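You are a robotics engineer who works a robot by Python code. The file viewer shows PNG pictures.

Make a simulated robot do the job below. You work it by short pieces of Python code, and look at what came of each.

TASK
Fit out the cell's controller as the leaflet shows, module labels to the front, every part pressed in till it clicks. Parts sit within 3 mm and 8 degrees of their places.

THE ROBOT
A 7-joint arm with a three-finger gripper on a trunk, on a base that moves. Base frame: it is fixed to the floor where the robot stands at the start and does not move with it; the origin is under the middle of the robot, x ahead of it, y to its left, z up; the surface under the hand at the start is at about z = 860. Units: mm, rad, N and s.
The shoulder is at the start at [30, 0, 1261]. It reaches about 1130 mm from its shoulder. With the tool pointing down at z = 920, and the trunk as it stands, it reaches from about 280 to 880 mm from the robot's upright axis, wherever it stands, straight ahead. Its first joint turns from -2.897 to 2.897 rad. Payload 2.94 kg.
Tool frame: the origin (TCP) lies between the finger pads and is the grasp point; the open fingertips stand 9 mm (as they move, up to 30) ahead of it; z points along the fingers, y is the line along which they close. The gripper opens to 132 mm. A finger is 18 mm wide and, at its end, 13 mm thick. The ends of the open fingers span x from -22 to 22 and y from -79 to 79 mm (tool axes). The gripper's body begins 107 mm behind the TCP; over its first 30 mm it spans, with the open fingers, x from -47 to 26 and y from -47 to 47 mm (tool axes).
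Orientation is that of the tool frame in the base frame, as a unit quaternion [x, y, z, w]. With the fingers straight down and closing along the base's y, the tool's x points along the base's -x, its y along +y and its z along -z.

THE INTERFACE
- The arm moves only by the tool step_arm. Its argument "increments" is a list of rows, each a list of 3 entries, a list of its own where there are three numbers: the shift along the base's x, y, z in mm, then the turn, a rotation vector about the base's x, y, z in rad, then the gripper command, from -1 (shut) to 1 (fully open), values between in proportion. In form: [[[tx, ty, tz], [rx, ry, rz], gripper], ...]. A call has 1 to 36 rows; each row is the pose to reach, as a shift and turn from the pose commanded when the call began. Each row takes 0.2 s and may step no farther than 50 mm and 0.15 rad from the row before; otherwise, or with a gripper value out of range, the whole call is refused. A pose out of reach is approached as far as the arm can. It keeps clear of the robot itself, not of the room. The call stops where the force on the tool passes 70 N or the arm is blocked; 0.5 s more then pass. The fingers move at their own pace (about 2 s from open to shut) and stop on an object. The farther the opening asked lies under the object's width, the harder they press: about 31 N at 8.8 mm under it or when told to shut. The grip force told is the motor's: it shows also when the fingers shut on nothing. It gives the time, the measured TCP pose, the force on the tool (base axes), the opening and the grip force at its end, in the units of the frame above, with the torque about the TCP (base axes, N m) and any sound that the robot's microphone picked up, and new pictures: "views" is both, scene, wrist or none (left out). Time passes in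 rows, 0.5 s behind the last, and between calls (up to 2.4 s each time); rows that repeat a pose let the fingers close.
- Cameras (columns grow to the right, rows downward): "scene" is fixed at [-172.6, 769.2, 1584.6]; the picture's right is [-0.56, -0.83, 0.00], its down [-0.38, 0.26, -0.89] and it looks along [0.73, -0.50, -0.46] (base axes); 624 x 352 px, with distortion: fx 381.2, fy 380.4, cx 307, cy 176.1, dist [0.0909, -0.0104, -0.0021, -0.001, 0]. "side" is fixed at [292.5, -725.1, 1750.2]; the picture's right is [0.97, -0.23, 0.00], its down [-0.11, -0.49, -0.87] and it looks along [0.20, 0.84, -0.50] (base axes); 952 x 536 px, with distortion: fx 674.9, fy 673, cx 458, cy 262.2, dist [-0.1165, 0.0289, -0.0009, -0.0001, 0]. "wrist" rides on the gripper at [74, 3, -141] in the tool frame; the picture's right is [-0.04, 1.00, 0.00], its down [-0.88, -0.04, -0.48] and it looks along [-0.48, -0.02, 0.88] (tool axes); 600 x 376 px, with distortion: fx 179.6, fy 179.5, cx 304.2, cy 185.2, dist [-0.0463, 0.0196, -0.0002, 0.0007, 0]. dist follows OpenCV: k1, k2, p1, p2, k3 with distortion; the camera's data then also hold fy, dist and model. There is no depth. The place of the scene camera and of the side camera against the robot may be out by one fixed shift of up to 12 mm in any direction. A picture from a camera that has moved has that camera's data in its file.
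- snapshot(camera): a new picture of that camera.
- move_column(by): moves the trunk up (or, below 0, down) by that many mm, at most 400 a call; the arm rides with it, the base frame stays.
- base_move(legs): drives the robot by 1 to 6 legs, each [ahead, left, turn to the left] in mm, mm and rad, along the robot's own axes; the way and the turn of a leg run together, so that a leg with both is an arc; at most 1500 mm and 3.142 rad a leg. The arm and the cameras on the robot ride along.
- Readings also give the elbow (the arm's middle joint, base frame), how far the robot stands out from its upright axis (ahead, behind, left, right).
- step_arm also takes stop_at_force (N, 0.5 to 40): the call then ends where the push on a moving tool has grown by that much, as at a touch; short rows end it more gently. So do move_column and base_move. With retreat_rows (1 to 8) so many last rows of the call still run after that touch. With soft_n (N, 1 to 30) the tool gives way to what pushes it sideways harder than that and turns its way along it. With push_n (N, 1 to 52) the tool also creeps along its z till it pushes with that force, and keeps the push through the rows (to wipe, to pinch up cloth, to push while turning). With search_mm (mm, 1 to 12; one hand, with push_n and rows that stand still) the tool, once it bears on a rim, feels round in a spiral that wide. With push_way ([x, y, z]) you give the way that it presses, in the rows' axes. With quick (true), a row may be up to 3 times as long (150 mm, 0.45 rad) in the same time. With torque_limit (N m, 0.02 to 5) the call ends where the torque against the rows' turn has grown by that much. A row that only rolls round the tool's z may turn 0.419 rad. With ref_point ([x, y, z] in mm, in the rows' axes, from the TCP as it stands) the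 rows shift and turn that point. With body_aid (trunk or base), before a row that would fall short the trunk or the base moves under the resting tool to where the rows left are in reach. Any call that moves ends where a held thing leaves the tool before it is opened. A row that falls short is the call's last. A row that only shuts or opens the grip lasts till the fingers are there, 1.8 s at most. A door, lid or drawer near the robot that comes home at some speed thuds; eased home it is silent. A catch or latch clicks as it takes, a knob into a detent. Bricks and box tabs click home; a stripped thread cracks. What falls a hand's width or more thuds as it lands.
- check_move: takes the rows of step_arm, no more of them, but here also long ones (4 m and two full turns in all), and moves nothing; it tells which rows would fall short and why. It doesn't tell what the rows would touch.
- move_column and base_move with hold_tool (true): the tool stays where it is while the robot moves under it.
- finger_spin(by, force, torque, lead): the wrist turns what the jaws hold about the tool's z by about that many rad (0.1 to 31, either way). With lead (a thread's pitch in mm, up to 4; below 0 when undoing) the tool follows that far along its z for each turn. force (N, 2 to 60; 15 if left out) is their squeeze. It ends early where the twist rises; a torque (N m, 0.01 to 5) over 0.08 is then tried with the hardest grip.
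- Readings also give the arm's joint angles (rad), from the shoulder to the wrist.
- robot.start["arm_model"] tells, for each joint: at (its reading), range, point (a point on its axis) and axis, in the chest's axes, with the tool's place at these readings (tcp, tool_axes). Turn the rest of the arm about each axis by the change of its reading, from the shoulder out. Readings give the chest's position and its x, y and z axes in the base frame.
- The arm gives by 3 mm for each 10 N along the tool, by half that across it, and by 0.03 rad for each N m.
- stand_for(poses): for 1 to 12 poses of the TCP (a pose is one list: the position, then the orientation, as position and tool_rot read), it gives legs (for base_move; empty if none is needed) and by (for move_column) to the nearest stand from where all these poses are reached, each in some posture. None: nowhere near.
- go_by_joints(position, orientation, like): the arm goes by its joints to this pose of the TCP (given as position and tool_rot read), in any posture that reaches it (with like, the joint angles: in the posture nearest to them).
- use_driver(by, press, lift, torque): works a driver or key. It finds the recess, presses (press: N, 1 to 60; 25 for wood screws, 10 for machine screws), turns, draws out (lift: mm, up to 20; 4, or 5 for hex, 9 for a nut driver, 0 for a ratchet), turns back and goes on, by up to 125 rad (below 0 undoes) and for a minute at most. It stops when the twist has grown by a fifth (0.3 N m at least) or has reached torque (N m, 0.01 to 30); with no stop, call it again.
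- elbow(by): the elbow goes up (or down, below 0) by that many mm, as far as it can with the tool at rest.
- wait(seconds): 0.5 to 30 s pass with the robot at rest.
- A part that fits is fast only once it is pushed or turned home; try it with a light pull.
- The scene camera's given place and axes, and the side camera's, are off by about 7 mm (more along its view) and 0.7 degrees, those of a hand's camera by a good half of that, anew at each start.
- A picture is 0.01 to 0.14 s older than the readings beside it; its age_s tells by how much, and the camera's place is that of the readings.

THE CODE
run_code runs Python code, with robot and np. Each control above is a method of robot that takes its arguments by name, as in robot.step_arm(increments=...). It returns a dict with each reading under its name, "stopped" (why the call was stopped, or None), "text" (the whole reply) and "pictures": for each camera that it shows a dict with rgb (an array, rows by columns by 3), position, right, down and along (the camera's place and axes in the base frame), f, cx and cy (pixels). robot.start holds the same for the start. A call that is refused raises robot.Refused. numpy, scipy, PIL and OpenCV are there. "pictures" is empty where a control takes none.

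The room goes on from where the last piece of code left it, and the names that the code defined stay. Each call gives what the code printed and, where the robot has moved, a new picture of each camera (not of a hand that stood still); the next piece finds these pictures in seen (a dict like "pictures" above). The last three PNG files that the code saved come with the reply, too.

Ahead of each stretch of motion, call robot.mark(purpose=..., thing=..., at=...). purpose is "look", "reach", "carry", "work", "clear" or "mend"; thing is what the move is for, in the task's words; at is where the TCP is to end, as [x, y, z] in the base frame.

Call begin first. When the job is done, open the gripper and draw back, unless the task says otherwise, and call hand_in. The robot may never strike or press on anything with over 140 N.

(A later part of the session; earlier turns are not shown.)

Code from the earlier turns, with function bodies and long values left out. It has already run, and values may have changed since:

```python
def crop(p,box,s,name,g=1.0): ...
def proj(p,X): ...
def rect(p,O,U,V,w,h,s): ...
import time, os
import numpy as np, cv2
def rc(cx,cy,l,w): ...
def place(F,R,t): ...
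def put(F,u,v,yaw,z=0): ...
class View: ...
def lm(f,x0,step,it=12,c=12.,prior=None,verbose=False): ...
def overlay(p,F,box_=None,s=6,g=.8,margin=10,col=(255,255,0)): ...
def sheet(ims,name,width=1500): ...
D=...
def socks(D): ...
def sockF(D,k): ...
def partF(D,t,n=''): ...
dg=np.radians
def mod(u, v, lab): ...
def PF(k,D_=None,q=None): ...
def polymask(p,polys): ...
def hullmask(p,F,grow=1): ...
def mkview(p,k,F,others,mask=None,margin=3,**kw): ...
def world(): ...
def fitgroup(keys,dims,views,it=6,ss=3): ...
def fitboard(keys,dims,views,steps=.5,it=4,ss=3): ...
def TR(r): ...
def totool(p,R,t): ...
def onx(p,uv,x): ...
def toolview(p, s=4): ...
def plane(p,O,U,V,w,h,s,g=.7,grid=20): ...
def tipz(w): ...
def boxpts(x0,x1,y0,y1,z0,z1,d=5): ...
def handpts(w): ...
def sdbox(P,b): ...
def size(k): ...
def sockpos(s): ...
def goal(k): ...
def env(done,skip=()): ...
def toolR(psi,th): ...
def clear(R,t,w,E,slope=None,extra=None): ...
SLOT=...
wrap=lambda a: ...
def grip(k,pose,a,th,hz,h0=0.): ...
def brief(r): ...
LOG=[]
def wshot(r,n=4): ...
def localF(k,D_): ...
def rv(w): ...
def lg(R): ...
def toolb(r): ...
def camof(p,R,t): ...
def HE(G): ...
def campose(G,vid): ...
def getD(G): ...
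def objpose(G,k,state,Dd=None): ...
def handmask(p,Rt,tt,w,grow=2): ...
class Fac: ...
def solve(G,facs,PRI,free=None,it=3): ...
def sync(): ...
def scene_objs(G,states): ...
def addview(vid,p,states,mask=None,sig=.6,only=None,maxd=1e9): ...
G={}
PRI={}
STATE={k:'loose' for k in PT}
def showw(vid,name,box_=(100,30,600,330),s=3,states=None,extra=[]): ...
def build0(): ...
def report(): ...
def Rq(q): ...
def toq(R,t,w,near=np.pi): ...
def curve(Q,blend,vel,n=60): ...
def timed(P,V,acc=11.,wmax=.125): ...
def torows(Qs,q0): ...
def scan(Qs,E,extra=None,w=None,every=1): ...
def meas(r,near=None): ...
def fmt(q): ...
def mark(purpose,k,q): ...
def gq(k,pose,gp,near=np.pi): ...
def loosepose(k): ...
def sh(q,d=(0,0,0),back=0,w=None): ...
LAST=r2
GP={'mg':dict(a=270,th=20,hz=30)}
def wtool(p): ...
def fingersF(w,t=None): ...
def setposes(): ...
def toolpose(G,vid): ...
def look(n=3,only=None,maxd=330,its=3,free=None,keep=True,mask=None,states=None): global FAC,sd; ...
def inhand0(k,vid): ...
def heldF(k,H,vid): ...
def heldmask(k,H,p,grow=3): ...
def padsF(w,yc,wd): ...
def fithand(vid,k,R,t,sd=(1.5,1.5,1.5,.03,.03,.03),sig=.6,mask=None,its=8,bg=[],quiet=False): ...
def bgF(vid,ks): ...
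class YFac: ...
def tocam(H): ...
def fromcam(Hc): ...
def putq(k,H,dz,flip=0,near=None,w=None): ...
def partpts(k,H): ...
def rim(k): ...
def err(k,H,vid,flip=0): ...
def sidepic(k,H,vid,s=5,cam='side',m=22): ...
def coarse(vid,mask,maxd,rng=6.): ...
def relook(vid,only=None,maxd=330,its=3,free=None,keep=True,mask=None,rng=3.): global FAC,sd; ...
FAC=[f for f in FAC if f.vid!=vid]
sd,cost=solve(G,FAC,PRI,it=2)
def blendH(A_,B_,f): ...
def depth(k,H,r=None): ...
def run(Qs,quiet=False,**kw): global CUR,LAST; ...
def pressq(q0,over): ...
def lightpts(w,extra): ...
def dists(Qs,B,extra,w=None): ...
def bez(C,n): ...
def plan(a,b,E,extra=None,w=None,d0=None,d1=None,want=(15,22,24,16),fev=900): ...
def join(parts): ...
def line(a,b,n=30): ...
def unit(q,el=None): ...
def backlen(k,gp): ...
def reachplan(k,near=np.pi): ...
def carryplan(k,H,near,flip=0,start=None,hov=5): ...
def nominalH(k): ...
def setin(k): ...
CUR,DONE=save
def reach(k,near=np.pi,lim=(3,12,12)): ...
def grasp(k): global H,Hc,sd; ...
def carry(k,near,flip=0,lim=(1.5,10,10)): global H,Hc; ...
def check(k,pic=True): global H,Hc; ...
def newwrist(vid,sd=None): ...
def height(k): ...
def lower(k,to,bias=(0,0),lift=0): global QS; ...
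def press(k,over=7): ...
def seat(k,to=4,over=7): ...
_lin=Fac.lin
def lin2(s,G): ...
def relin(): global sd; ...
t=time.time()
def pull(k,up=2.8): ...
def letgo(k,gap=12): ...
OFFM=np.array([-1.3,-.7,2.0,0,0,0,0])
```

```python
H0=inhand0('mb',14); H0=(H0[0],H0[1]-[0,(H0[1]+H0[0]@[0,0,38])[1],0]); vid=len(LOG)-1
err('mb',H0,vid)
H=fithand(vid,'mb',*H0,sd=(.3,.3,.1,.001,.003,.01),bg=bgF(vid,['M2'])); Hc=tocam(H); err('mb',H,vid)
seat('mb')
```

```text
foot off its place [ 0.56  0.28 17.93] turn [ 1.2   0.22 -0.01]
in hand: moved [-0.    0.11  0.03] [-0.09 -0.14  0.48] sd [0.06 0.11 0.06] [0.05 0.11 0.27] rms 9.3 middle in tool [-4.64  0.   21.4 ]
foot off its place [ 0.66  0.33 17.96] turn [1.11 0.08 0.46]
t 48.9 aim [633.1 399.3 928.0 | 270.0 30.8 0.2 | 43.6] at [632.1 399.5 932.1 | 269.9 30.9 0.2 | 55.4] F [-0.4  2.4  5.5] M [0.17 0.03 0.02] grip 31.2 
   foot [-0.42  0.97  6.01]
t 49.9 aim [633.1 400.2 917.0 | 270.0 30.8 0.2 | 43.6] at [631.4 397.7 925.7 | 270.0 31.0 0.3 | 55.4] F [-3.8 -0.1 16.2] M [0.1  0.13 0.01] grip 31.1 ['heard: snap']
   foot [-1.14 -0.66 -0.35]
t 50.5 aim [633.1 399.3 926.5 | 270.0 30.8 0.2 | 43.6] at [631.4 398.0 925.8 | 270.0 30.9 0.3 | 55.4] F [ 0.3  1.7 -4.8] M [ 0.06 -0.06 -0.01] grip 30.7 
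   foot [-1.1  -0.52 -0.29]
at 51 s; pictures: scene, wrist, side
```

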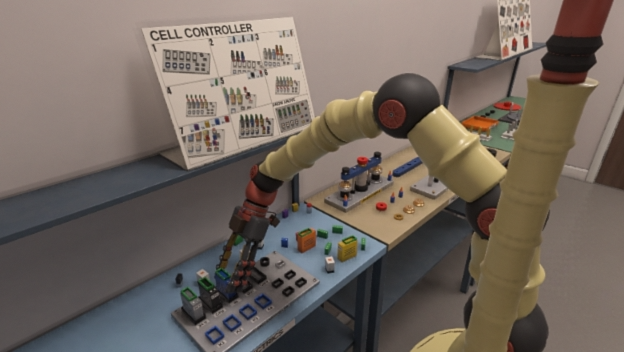

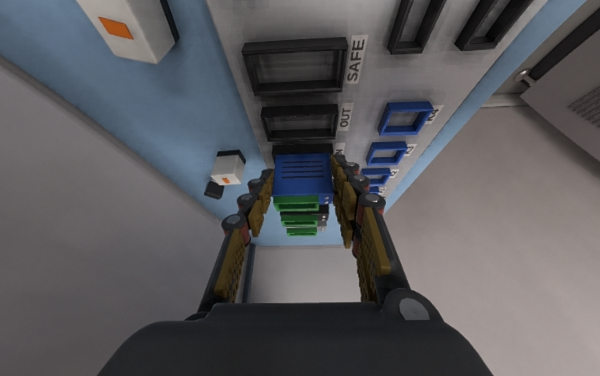

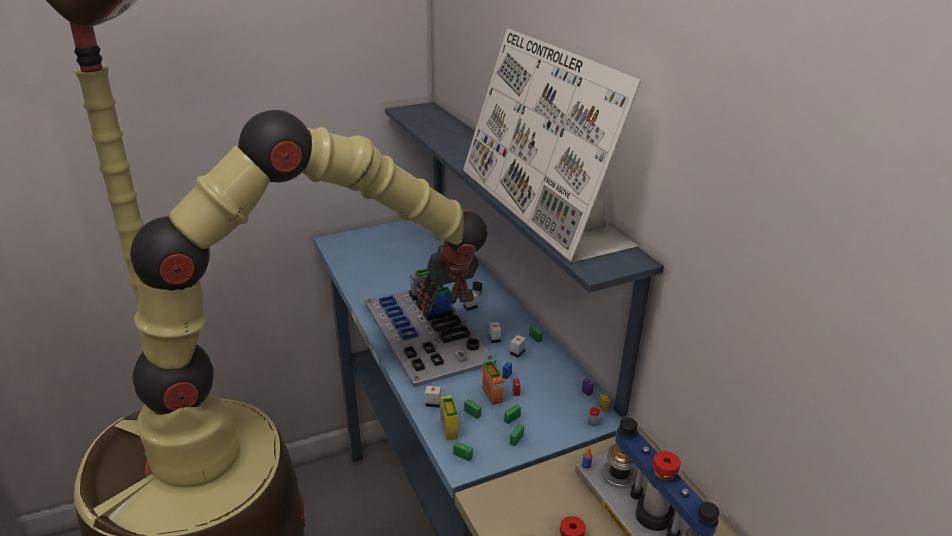

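```python
lib12=r'''
def prisd(H,s):
    along=abs(H[0][1,0])>.7
    return tuple(np.array((.7,.35,.12,.002,.015,.02) if along else (.35,.7,.12,.015,.002,.02))*s)
def grasp(k):
    global H,Hc,sd
    vid=len(LOG)-1; q=LOG[vid]['q']; qg=gq(k,loosepose(k),GP[k],q[3]); d=qg-q; R=Rq(qg); dt=R.T@d[:3]; wd=qg[6]
    assert abs(dt).max()<4 and abs(d[3])<dg(6),(dt,d[3])
    rows=[]; c=CUR.copy()
    if abs(dt[1])>GP[k].get('toly',.8) or abs(d[3])>dg(1.5) or abs(dt[0])>GP[k].get('tolx',2) or abs(d[2])>GP[k].get('tolz',2): c[:3]+=d[:3]; c[3]+=d[3]; rows.append(c)
    r=run(rows+[sh(c,w=max(0,wd-12))]); assert abs(r['gripper_width']-wd)<3 and r['grasp_force']>20,'grip'
    Hn=nominalH(k); STATE[k]=None
    look(mask=heldmask(k,Hn,LOG[vid]['p'],5),its=2); vid=len(LOG)-1
    H0=inhand0(k,vid); h=size(k)[2]; yc=(H0[1]+H0[0]@[0,0,h*.6])[1]; H0=(H0[0],H0[1]-[0,yc,0])
    H=fithand(vid,k,*H0,sd=prisd(H0,1)); Hc=tocam(H)
def check(k,pic=True,s_=1):
    global H,Hc
    flip=GP[k].get('flip',0); look(mask=heldmask(k,H,LOG[-1]['p'],3)); vid=len(LOG)-1; H=fromcam(Hc); s=SLOT[k]
    bg=bgF(vid,[s if s[0]!='H' else [m for m in SLOT if SLOT[m]=='M'+s[1]][0]])
    H=fithand(vid,k,*H,sd=prisd(H,s_),bg=bg); Hc=tocam(H)
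    e=err(k,H,vid,flip)
    if pic:
        c=proj(camof(LOG[vid]['p'],*HE(G)),H[1]).astype(int); sheet([showw(vid,None,(c[0]-55,c[1]-40,c[0]+55,c[1]+55),6,extra=heldF(k,H,vid))],'a.png')
    return e
'''
exec(lib12)
letgo('mb',12)
qg=reach('mo',dg(265)); grasp('mo'); carry('mo',np.pi);
```

```text
clear [(5.2, 'mb', 0), (37.8, 'mb', 0), (20.1, 'shelf', 3)]
t 52.8 aim [633.1 368.2 976.5 | 270.0 30.8 0.2 | 67.6] at [630.9 367.2 979.1 | 269.7 30.5 0.0 | 68.3] F [-0.4  0.1  0.4] M [0.03 0.01 0.03] grip 0.1 
mo reach 12 rows, to [629.7 123.9 921.6 | 265.1 5.0 0.0 | 35.7] [(7.0, 'mo', 9), (39.2, 'mo', 11), (21.3, 'shelf', 0)] top z 984
t 55.5 aim [631.0 124.6 919.6 | 265.1 5.0 0.0 | 35.7] at [629.4 123.8 922.6 | 265.3 4.9 -0.2 | 36.0] F [-0.6  0.   0.1] M [0.   0.   0.01] grip 0.1 
   joints [-0.024, 0.161, 0.524, 1.534, 0.108, 0.932, -1.716] trunk [-106.0, 434.0]
view 16 coarse [ 0.8 -0.7] mo:0.79 my:0.77 p1:0.83 p2:0.82 p3:0.91 p4:0.88 rA:0.34 fy:0.73 fp:0.69 fr:0.67 bat:0.57 U:0.82 C:0.25 e [ 0.45 -0.62 -0.34] [-0.7  2.   0.2] 
  hand [629.5 123.5 922.9 | 265.3 4.9 -0.3 | 36.0] off the aim [-1.5  -1.09  3.27] [ 0.18 -0.11 -0.3 ]
   off the grip: tool axes [ 0.33  0.01 -1.46] turn [ 0.13 -0.11 -0.3 ]
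t 56.6 aim [631.0 124.6 919.6 | 265.1 5.0 0.0 | 9.7] at [629.9 123.9 923.0 | 265.4 4.8 -0.3 | 22.0] F [-0.4 -1.6  0.5] M [-0.01 -0.03  0.04] grip 30.5 ['mean force: [0.06, 0.0, -0.02]']
view 17 coarse [ 0.7 -0.7] my:0.73 p2:0.81 p3:0.92 p4:0.87 rA:0.36 fy:0.70 fp:0.69 fr:0.68 bat:0.64 C:0.29 e [ 0.26 -0.38 -0.37] [-1.3  0.5 -0.4] 
  hand [629.7 123.8 923.1 | 265.3 4.8 -0.3 | 22.0] off the aim [-1.27 -0.75  3.53] [ 0.18 -0.21 -0.29]
in hand: moved [ 0.1  -0.32 -0.01] [-0.68  0.02 -0.33] sd [0.09 0.07 0.1 ] [0.22 0.1  0.19] rms 10.7 middle in tool [-0.62 -0.32 24.86]
mo carry 17 rows, to [629.9 367.4 952.3 | 180.4 4.8 -1.0 | 9.7] [(10.7, 'mb', 15), (57.5, 'mb', 16), (23.3, 'shelf', 0)] part (15.4, 'C', 4) top z 972
t 60.4 aim [631.2 368.1 950.3 | 180.4 4.8 -1.0 | 9.7] at [629.9 366.2 953.1 | 180.6 4.8 -1.1 | 22.0] F [ 0.2 -0.3 -0.7] M [ 0.01  0.01 -0.02] grip 30.7 
   joints [-0.49, 0.138, 0.489, 1.538, -0.007, 0.888, 0.297]
view 18 coarse [0.  0.7] mg:0.81 mk:0.82 mb:0.74 rA:0.50 rB:0.35 fb:0.39 M4:0.39 K0:0.45 K1:0.57 K2:0.67 K3:0.56 F0:0.30 F1:0.28 F2:0.44 F3:0.38 U:0.53 C:0.30 e [0.1  0.7  0.16] [1.4 2.  0.3] 
  hand [629.6 366.1 953.1 | 180.6 4.6 -1.2 | 22.0] off the aim [-1.55 -2.01  2.8 ] [ 0.17 -0.17 -0.18]
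in hand: moved [0.11 0.02 0.12] [-0.48 -0.08 -0.32] sd [0.08 0.04 0.09] [0.13 0.1  0.12] rms 11.0 middle in tool [-0.72 -0.29 24.59]
foot off its place [-0.25 -1.38 18.06] turn [-0.29  0.1  -0.14]
at 60 s; pictures: scene, wrist, side, a.png
```

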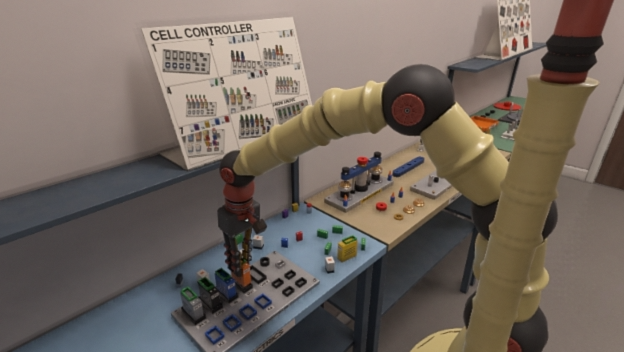

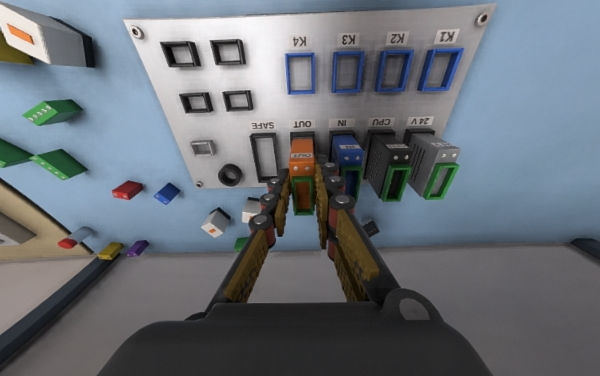

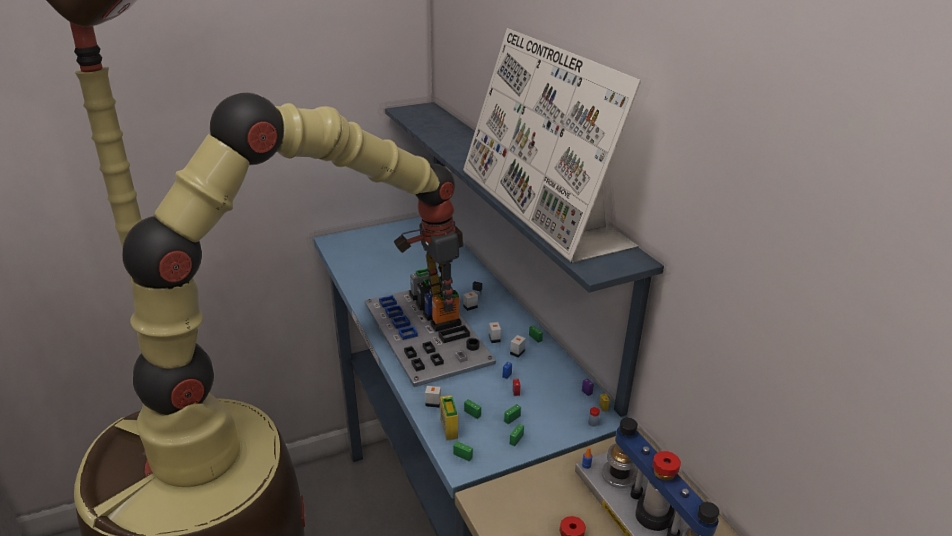

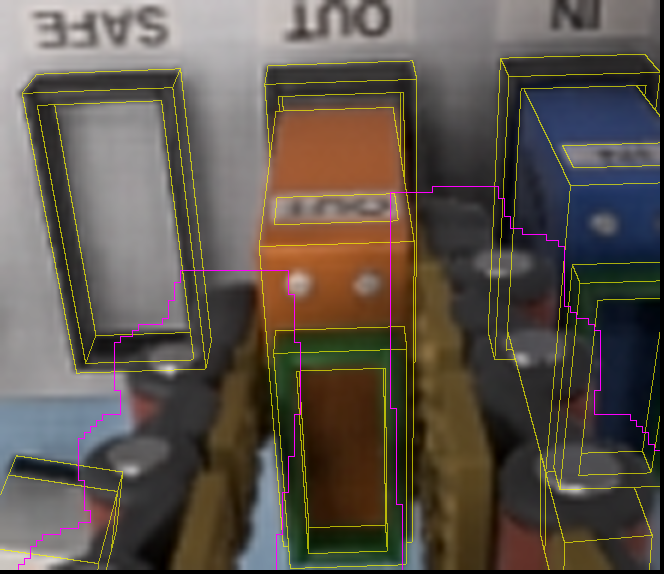

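```python
def lower(k,to,bias=(0,0),lift=0,mix=.3):
    global QS
    flip=GP[k].get('flip',0); OFF=LOG[-1]['q']-CUR; OFF[6]=0; OFF[:2]=OFF[:2]*(1-mix)+OFFM[:2]*mix; QS=putq(k,H,0,flip)-OFF+np.r_[bias,0,0,0,0,0]; z0=CUR[2]-QS[2]
    zs=[max(rim(k)+2.5,z0-2) if not lift else z0+lift]
    while zs[-1]>to+.01: zs.append(max(to,zs[-1]-(2.5 if zs[-1]>rim(k)-1 else 3.5)))
    r=run([sh(QS,(0,0,z)) for z in zs]); e=height(k); print('   foot',np.round(e,2)); return e[2]<rim(k)-2.5
seat('mo'); letgo('mo',7)
qg=reach('my',dg(78)); grasp('my'); carry('my',np.pi);
```

```text
t 61.7 aim [631.2 368.8 936.2 | 180.5 4.9 -1.3 | 9.7] at [628.9 369.1 947.6 | 180.6 5.0 -1.2 | 22.0] F [-4.5 -1.  16.4] M [0.08 0.12 0.04] grip 30.6 
   foot [-0.57  2.37 12.72]
Traceback (most recent call last):
  File "code47", line 8, in <module>
    seat('mo'); letgo('mo',7)
    ~~~~^^^^^^
AssertionError: not entered
at 62 s; pictures: scene, wrist, side
```

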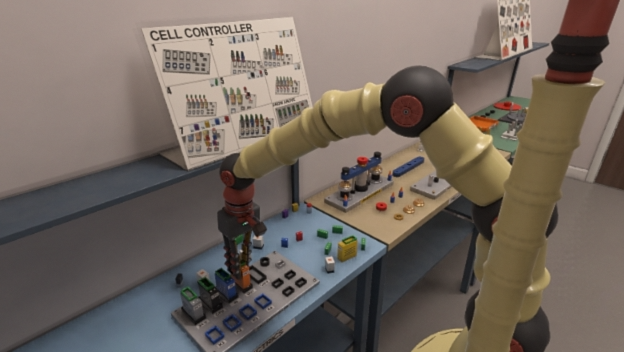

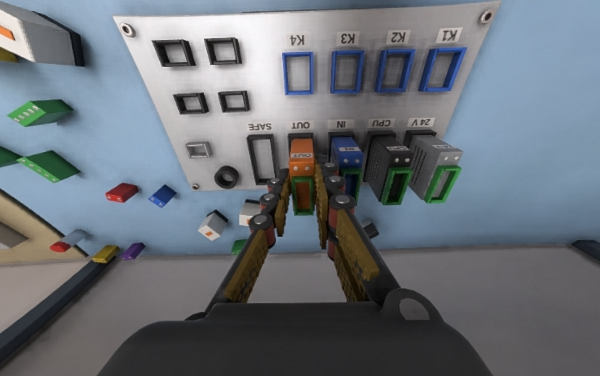

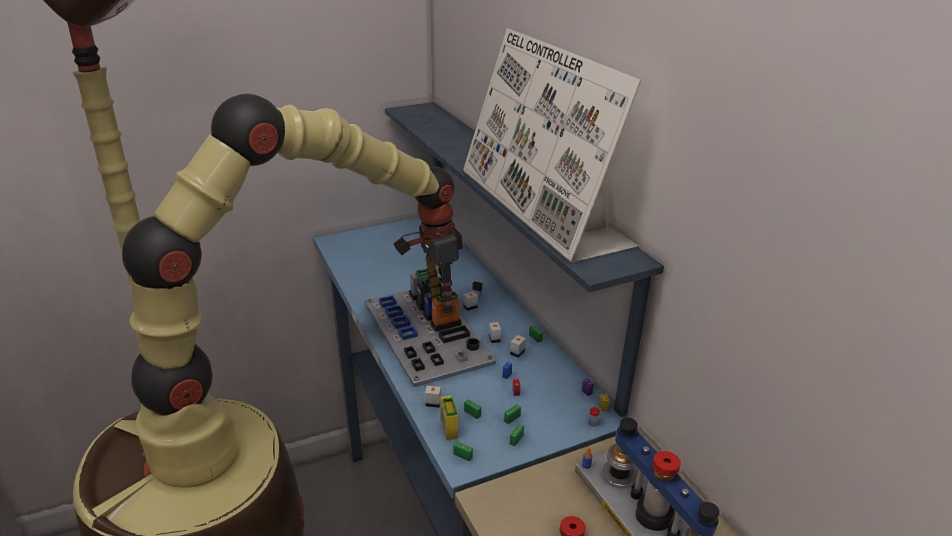

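```python
print(LAST['joint angles'],LOG[-1]['r']['joint angles'],LAST['chest position'],LAST['chest axes'])
check('mo',pic=False)
for i,L_ in enumerate(LOG):
    if 'cmd' in L_:
        q=toq(*toolpose(G,i),0,L_['cmd'][3]); d=q-L_['cmd']; print(i,np.round(L_['cmd'][:3]),np.round(d[:3],1),np.round(np.degrees(d[3:6]),2),np.round(G[('e',i)][:3],1),L_['r']['time_s'])
```

```text
[-0.492, 0.148, 0.494, 1.532, -0.003, 0.873, 0.295] [-0.49, 0.138, 0.489, 1.538, -0.007, 0.888, 0.297] [3.3, 202.7, 1041.0] [[1.0, -0.0034, -0.0019], [0.0034, 1.0, -0.0015], [0.0019, 0.0015, 1.0]]
view 19 coarse [ 0.7 -0.8] mg:0.78 mk:0.80 mb:0.75 rA:0.51 rB:0.36 fb:0.43 M4:0.38 K0:0.47 K1:0.58 K2:0.71 K3:0.59 F0:0.30 F1:0.28 F2:0.44 F3:0.39 U:0.55 C:0.29 e [ 0.5  -0.61  0.13] [ 1.7  2.3 -0.3] 
  hand [629.5 368.1 947.1 | 180.6 4.8 -1.3 | 22.0] off the aim [-1.74 -0.71 10.88] [ 0.09 -0.09 -0.03]
in hand: moved [-0.01 -0.01  0.02] [ 0.01 -0.01 -0.07] sd [0.08 0.04 0.09] [0.15 0.1  0.13] rms 11.1 middle in tool [-0.83 -0.31 24.48]
foot off its place [-0.02  0.68 12.03] turn [-0.14 -0.08 -0.16]
4 [698.  24. 917.] [-1.6 -1.5  1.2] [ 0.07 -0.24 -0.26] [-0.3 -0.  -0.4] 9.9
5 [698.  24. 917.] [-1.1 -1.1  1.1] [ 0.28 -0.42  0.3 ] [ 0.1  0.2 -0.4] 11.1
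6 [634. 494. 947.] [-2.5  0.4  1.9] [ 0.05 -0.08 -0.02] [-0.5  0.5  0.1] 16.4
7 [634. 496. 943.] [-0.4  0.  -0.6] [-0.04  0.02  0.11] [-0.6 -0.5  0.2] 18.1
8 [634. 497. 933.] [-0.5  0.   2.2] [ 0.03  0.2  -0.14] [-0.6 -0.1  0.4] 20.2
9 [772. 111. 918.] [-2.5 -0.4  2.1] [ 0.21 -0.27  0.21] [-0.9 -0.3 -0.4] 29.0
10 [772. 110. 917.] [-2.5 -0.7  2.3] [ 0.09 -0.18  0.12] [ 0.5  0.5 -0.3] 30.1
11 [617. 459. 947.] [-2.  -1.3  3.6] [ 0.3  -0.07 -0.09] [0.9 0.5 0.2] 33.6
12 [616. 461. 931.] [-2.  -1.1  1.4] [-0.08  0.1   0.01] [-0.1 -1.  -0.4] 36.9
13 [762. 367. 913.] [-2.4 -1.5  2.8] [-0.11 -0.32  0.14] [-0.1 -0.2  0.4] 42.4
14 [764. 368. 912.] [-1.9 -0.7  2.2] [ 0.24 -0.39  0.21] [ 0.2 -0.3 -0.2] 43.4
15 [634. 399. 942.] [-0.7 -0.6  2.6] [-0.14 -0.06 -0.16] [-0.3  0.1  0.6] 47.6
16 [631. 125. 920.] [-1.6 -1.1  3.2] [ 0.19 -0.09 -0.31] [ 0.4 -0.6 -0.3] 55.5
17 [631. 125. 920.] [-1.3 -0.8  3.5] [ 0.18 -0.2  -0.29] [ 0.3 -0.4 -0.4] 56.6
18 [631. 368. 950.] [-1.7 -2.   2.9] [ 0.17 -0.16 -0.18] [-0.   0.8  0.2] 60.4
19 [631. 369. 936.] [-1.7 -0.7 10.9] [ 0.09 -0.09 -0.03] [ 0.5 -0.6  0.1] 61.7
at 62 s; pictures: none, as the robot has not moved
```

```python
vid=len(LOG)-1; bx=(278,122,328,172)
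a=showw(vid,None,bx,14,extra=heldF('mo',H,vid))
b=cv2.resize((255*(LOG[vid]['p']['rgb'][bx[1]:bx[3],bx[0]:bx[2]]/255.)**.6).astype(np.uint8),None,fx=14,fy=14,interpolation=cv2.INTER_CUBIC)
sheet([a,b],'a.png',1500)
for k in DONE: print(k,G[(k,'in')][:2]-goal(k)[:2],np.degrees(G[(k,'in')][2]))
```

```text
mg [ 0.027 -0.687] -0.9489763455210166
mk [ 0.645 -0.459] -0.27891514552905067
mb [-0.194 -0.02 ] 0.12973807758531683
at 62 s; pictures: a.png
```

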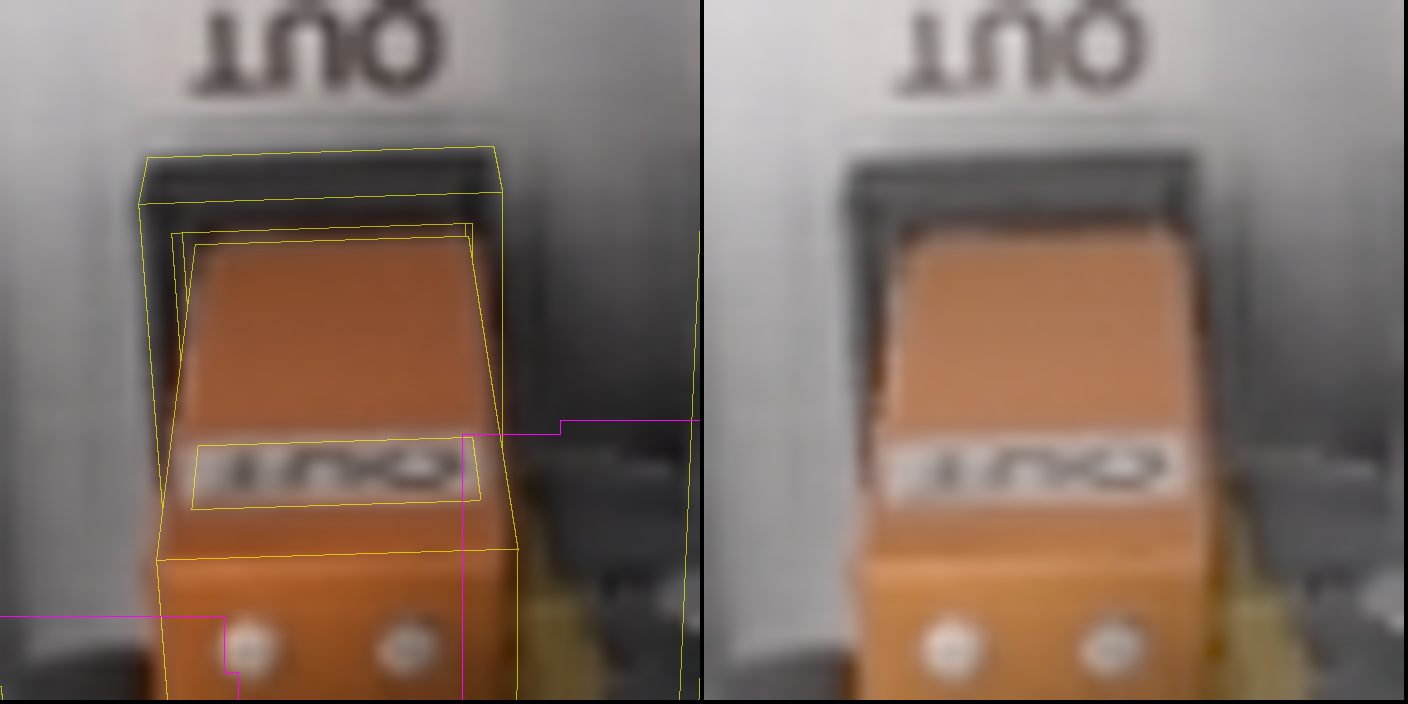

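```python
print('foot in tool',H[1],'face normal in tool',H[0][:,1])
QS[1]-=1.25
r=run([sh(QS,(0,0,z)) for z in(12.5,12,9.5,7,4)]); e=height('mo'); print(e)
def finish(k,over=7):
    heard,z=press(k,over); assert heard and abs(z)<1.5,'not home'
    assert pull(k),'loose'
    setin(k)
if e[2]<9.5: finish('mo')
```

```text
foot in tool [ 2.341 -1.27  62.687] face normal in tool [-0.013  1.     0.026]
t 62.9 aim [631.2 367.5 936.2 | 180.5 4.9 -1.3 | 9.7] at [631.3 367.7 946.7 | 180.5 5.1 -1.4 | 22.0] F [-1.7  0.  15.6] M [ 0.13  0.03 -0.01] grip 31.1 
[ 2.613 -0.259 11.752]
at 63 s; pictures: scene, wrist, side
```

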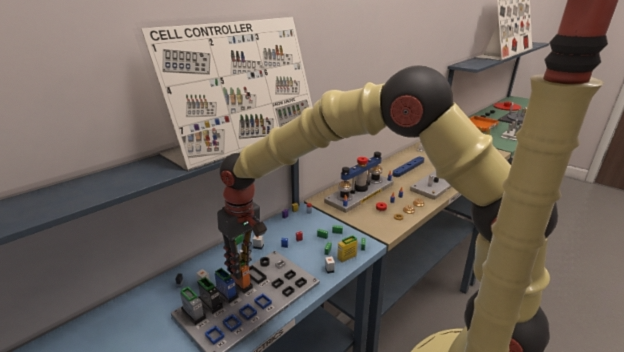

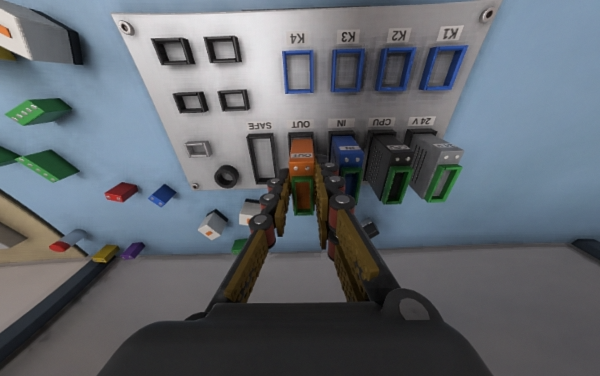

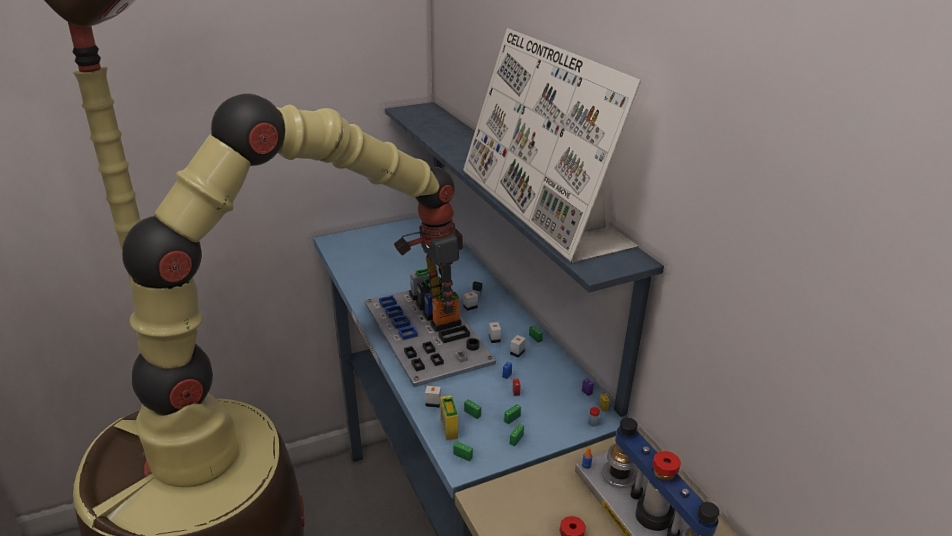

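```python
def square(k,H):
    "the part as flat pads hold it: its gripped faces square to the closing line and its middle on it"
    R,t=H; c=np.array([0,0,size(k)[2]*.6]); m=t+R@c; i=int(np.argmax(abs(R[1,:2]))); n=R[:,i]*np.sign(R[1,i]); Rn=rv(np.cross(n,[0,1,0]))@R; m[1]=0
    return Rn,m-Rn@c
look(mask=heldmask('mo',H,LOG[-1]['p'],3)); vid=len(LOG)-1; H=fromcam(Hc); Hs=square('mo',H)
err('mo',H,vid); err('mo',Hs,vid)
bx=(278,122,328,222)
a=showw(vid,None,bx,10,extra=heldF('mo',Hs,vid))
b=cv2.resize((255*(LOG[vid]['p']['rgb'][bx[1]:bx[3],bx[0]:bx[2]]/255.)**.6).astype(np.uint8),None,fx=10,fy=10,interpolation=cv2.INTER_CUBIC)
sheet([a,b,sidepic('mo',Hs,vid,8,m=8)],'a.png',1600)
```

```text
view 20 coarse [ 0.  -0.7] mg:0.80 mk:0.77 mb:0.75 rA:0.51 rB:0.34 fb:0.40 M4:0.39 K0:0.44 K1:0.59 K2:0.69 K3:0.58 F0:0.31 F1:0.29 F2:0.42 F3:0.41 U:0.50 C:0.28 e [ 0.1  -0.2  -0.22] [-1.1  1.7  0.2] 
  hand [630.6 367.8 947.0 | 180.6 5.0 -1.4 | 22.0] off the aim [-0.65  0.24 10.76] [ 0.06  0.06 -0.11]
foot off its place [ 1.18  0.47 11.97] turn [-0.06 -0.23 -0.18]
foot off its place [ 1.17  1.73 11.99] turn [ 1.37 -0.23  0.68]
at 63 s; pictures: a.png
```

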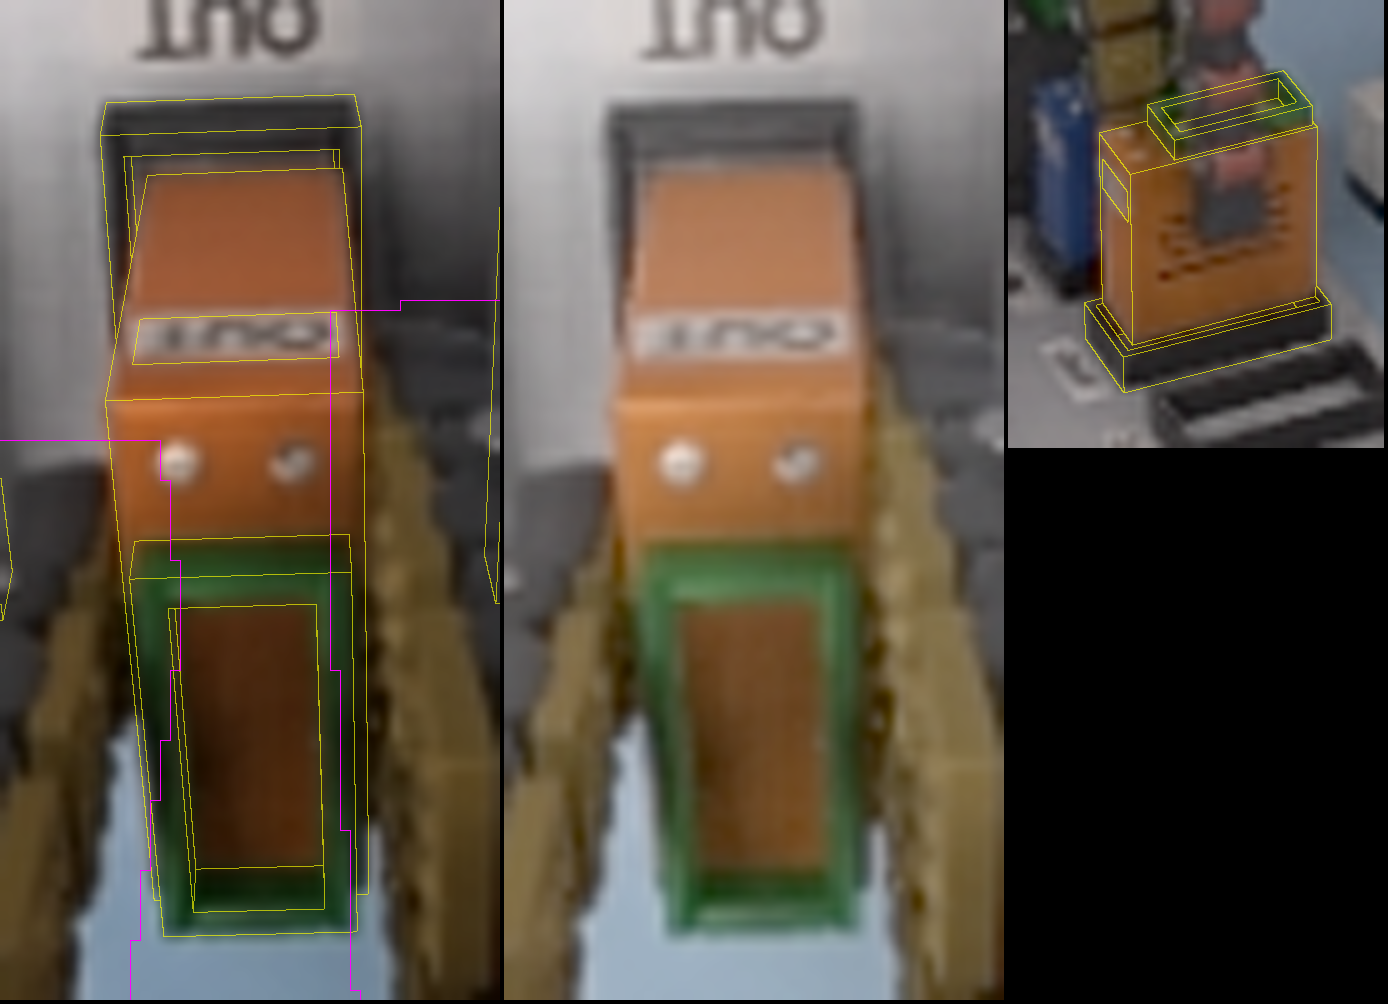

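```python
H=Hs; Hc=tocam(H)
def aimat(k,z,mix=.3,OFF=None):
    global QS
    if OFF is None:
        OFF=LOG[-1]['q']-CUR; OFF[6]=0; OFF[:2]=OFF[:2]*(1-mix)+OFFM[:2]*mix
    QS=putq(k,H,0,GP[k].get('flip',0))-OFF; return sh(QS,(0,0,z))
OFF=LOG[-1]['q']-CUR; OFF[6]=0; OFF[:3]=[-1.1,-.2,2.2]
mark('mend','mo',putq('mo',H,0))
r=run([aimat('mo',12.5,OFF=OFF),aimat('mo',14.2,OFF=OFF)])
def sight(k):
    global H
    look(mask=heldmask(k,H,LOG[-1]['p'],3),its=2); H=fromcam(Hc); return err(k,H,len(LOG)-1,GP[k].get('flip',0))
e,a=sight('mo')
```

```text
t 63.9 aim [630.8 367.8 947.0 | 180.0 4.7 0.1 | 9.7] at [629.6 367.8 949.5 | 180.1 4.5 0.1 | 22.0] F [ 0.9 -0.1 -0.4] M [ 0.04 -0.02  0.  ] grip 30.9 
view 21 coarse [0. 0.] mg:0.84 mk:0.81 mb:0.74 rA:0.55 fb:0.43 M4:0.37 K0:0.45 K1:0.60 K2:0.65 K3:0.60 F0:0.29 F1:0.28 F2:0.43 F3:0.40 U:0.50 C:0.29 e [ 0.3   0.18 -0.49] [-0.4  3.2 -1.2] 
  hand [629.8 367.3 949.9 | 180.0 4.4 0.1 | 22.0] off the aim [-0.91 -0.53  2.84] [ 0.04 -0.3   0.01]
foot off its place [-0.18 -0.45 14.8 ] turn [-0.12  0.37 -0.03]
at 64 s; pictures: scene, wrist, side
```

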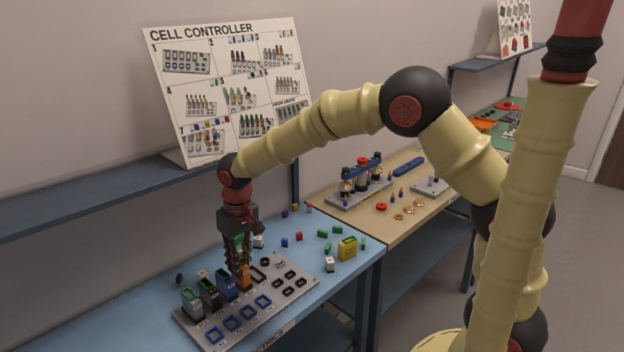

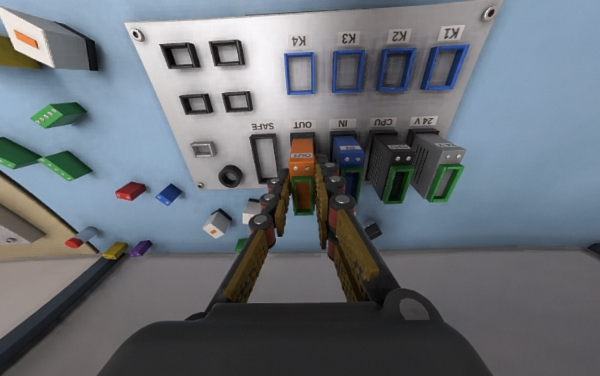

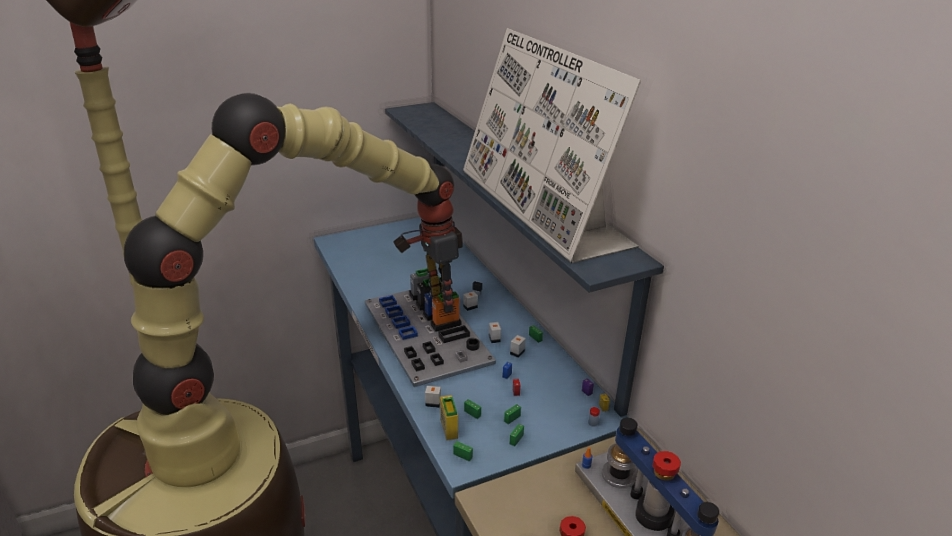

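```python
def lower(k,to,bias=(0,0),mix=0.):
    aimat(k,0,mix); QS[:2]+=bias; z0=CUR[2]-QS[2]; zs=[max(rim(k)+.8,z0-2.5)]
    while zs[-1]>to+.01: zs.append(max(to,zs[-1]-(2.2 if zs[-1]>rim(k)-1 else 3.2)))
    r=run([sh(QS,(0,0,z)) for z in zs]); e=height(k); print('   foot',np.round(e,2)); return e[2]<rim(k)-2.5
mark('carry','mo',putq('mo',H,0))
if lower('mo',5,bias=(0,-.1)): finish('mo')
```

```text
t 64.9 aim [630.5 368.0 937.2 | 180.0 5.0 -0.0 | 9.7] at [629.6 368.5 943.0 | 180.1 5.3 0.1 | 22.0] F [-1.5  0.3  4.9] M [ 0.02  0.07 -0.01] grip 30.9 
   foot [0.83 0.98 7.47]
t 66.2 aim [630.7 368.0 925.2 | 180.0 5.0 -0.0 | 9.7] at [628.8 369.4 934.7 | 180.1 5.1 -0.1 | 22.0] F [-3.6 -1.5 15.6] M [0.08 0.16 0.01] grip 30.3 ['heard: snap']
   foot [-0.16  2.1  -0.84]
t 66.9 aim [630.5 368.0 934.2 | 180.0 5.0 -0.0 | 9.7] at [628.9 369.3 934.7 | 180.1 5.0 -0.1 | 22.0] F [ 0.8  0.1 -2.9] M [ 0.06 -0.09  0.  ] grip 30.4 
   foot [-0.2   1.99 -0.84]
at 67 s; pictures: scene, wrist, side
```

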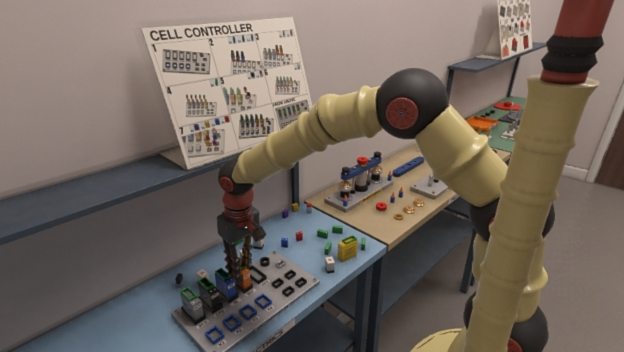

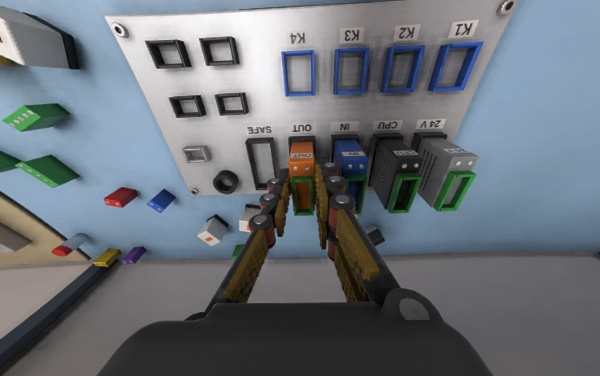

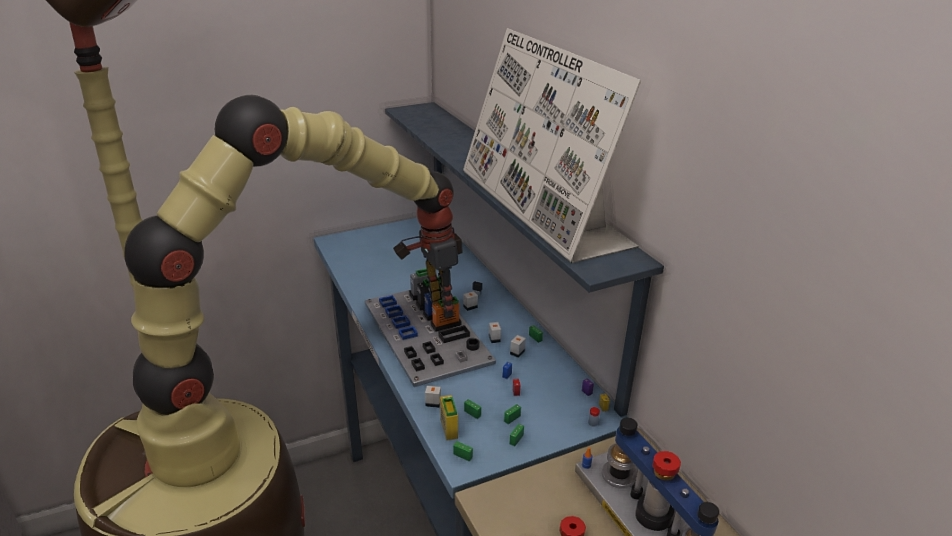

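```python
STATE['mo']=None; sight('mo'); STATE['mo']='in'
def facepic(vid,k,face,s=12):
    cam=camof(LOG[vid]['p'],*campose(G,vid)); Ro,to=objpose(G,k,'loose'); l,w,h=size(k); m=5
    if k[0]=='m': h=D['Mh']
    if face=='top': O,U,V,a,b=[-l/2-m,w/2+m,h],[1,0,0],[0,-1,0],l+2*m,w+2*m
    else:
        sg=np.sign((Ro.T@(cam['position']-to))[1]); O,U,V,a,b=[sg*(l/2+m),sg*w/2,h+m],[-sg,0,0],[0,0,-1],l+2*m,h+2*m
    im=rect(cam,Ro@O+to,Ro@np.array(U,float),Ro@np.array(V,float),a,b,s); im=(255*(im/255.)**.7).astype(np.uint8)
    cv2.rectangle(im,(m*s,m*s),(int((a-m)*s),int((b-m)*s)),(255,255,0),1); return im
sheet([facepic(4,'p3','top',9),facepic(4,'p4','top',9),facepic(4,'p4','side',9),facepic(4,'fr','top',9),facepic(4,'fb','top',9),facepic(3,'mo','top',9),facepic(8,'usb','side',9),facepic(13,'usb','side',9),facepic(8,'usb','top',9),facepic(13,'rD','top',9),
  np.array(crop(LOG[8]['p'],(155,112,205,160),7,'x.png',.6)),np.array(crop(LOG[13]['p'],(392,112,442,165),7,'x.png',.6))],'a.png',1500); os.remove('x.png')
```

```text
view 22 coarse [ 0.  -0.7] mg:0.83 mk:0.75 mb:0.76 rA:0.59 fb:0.47 M4:0.40 K0:0.51 K1:0.65 K2:0.72 K3:0.63 F0:0.34 F1:0.33 F2:0.47 F3:0.42 U:0.57 C:0.32 e [ 0.22 -0.32 -0.32] [ 0.5  3.9 -0.3] 
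  hand [629.6 367.4 935.3 | 180.0 4.8 -0.1 | 22.0] off the aim [-0.97 -0.64  1.12] [ 0.01 -0.27 -0.13]
foot off its place [ 0.04 -0.09  0.23] turn [ 0.14 -0.02 -0.02]
at 67 s; pictures: a.png
```

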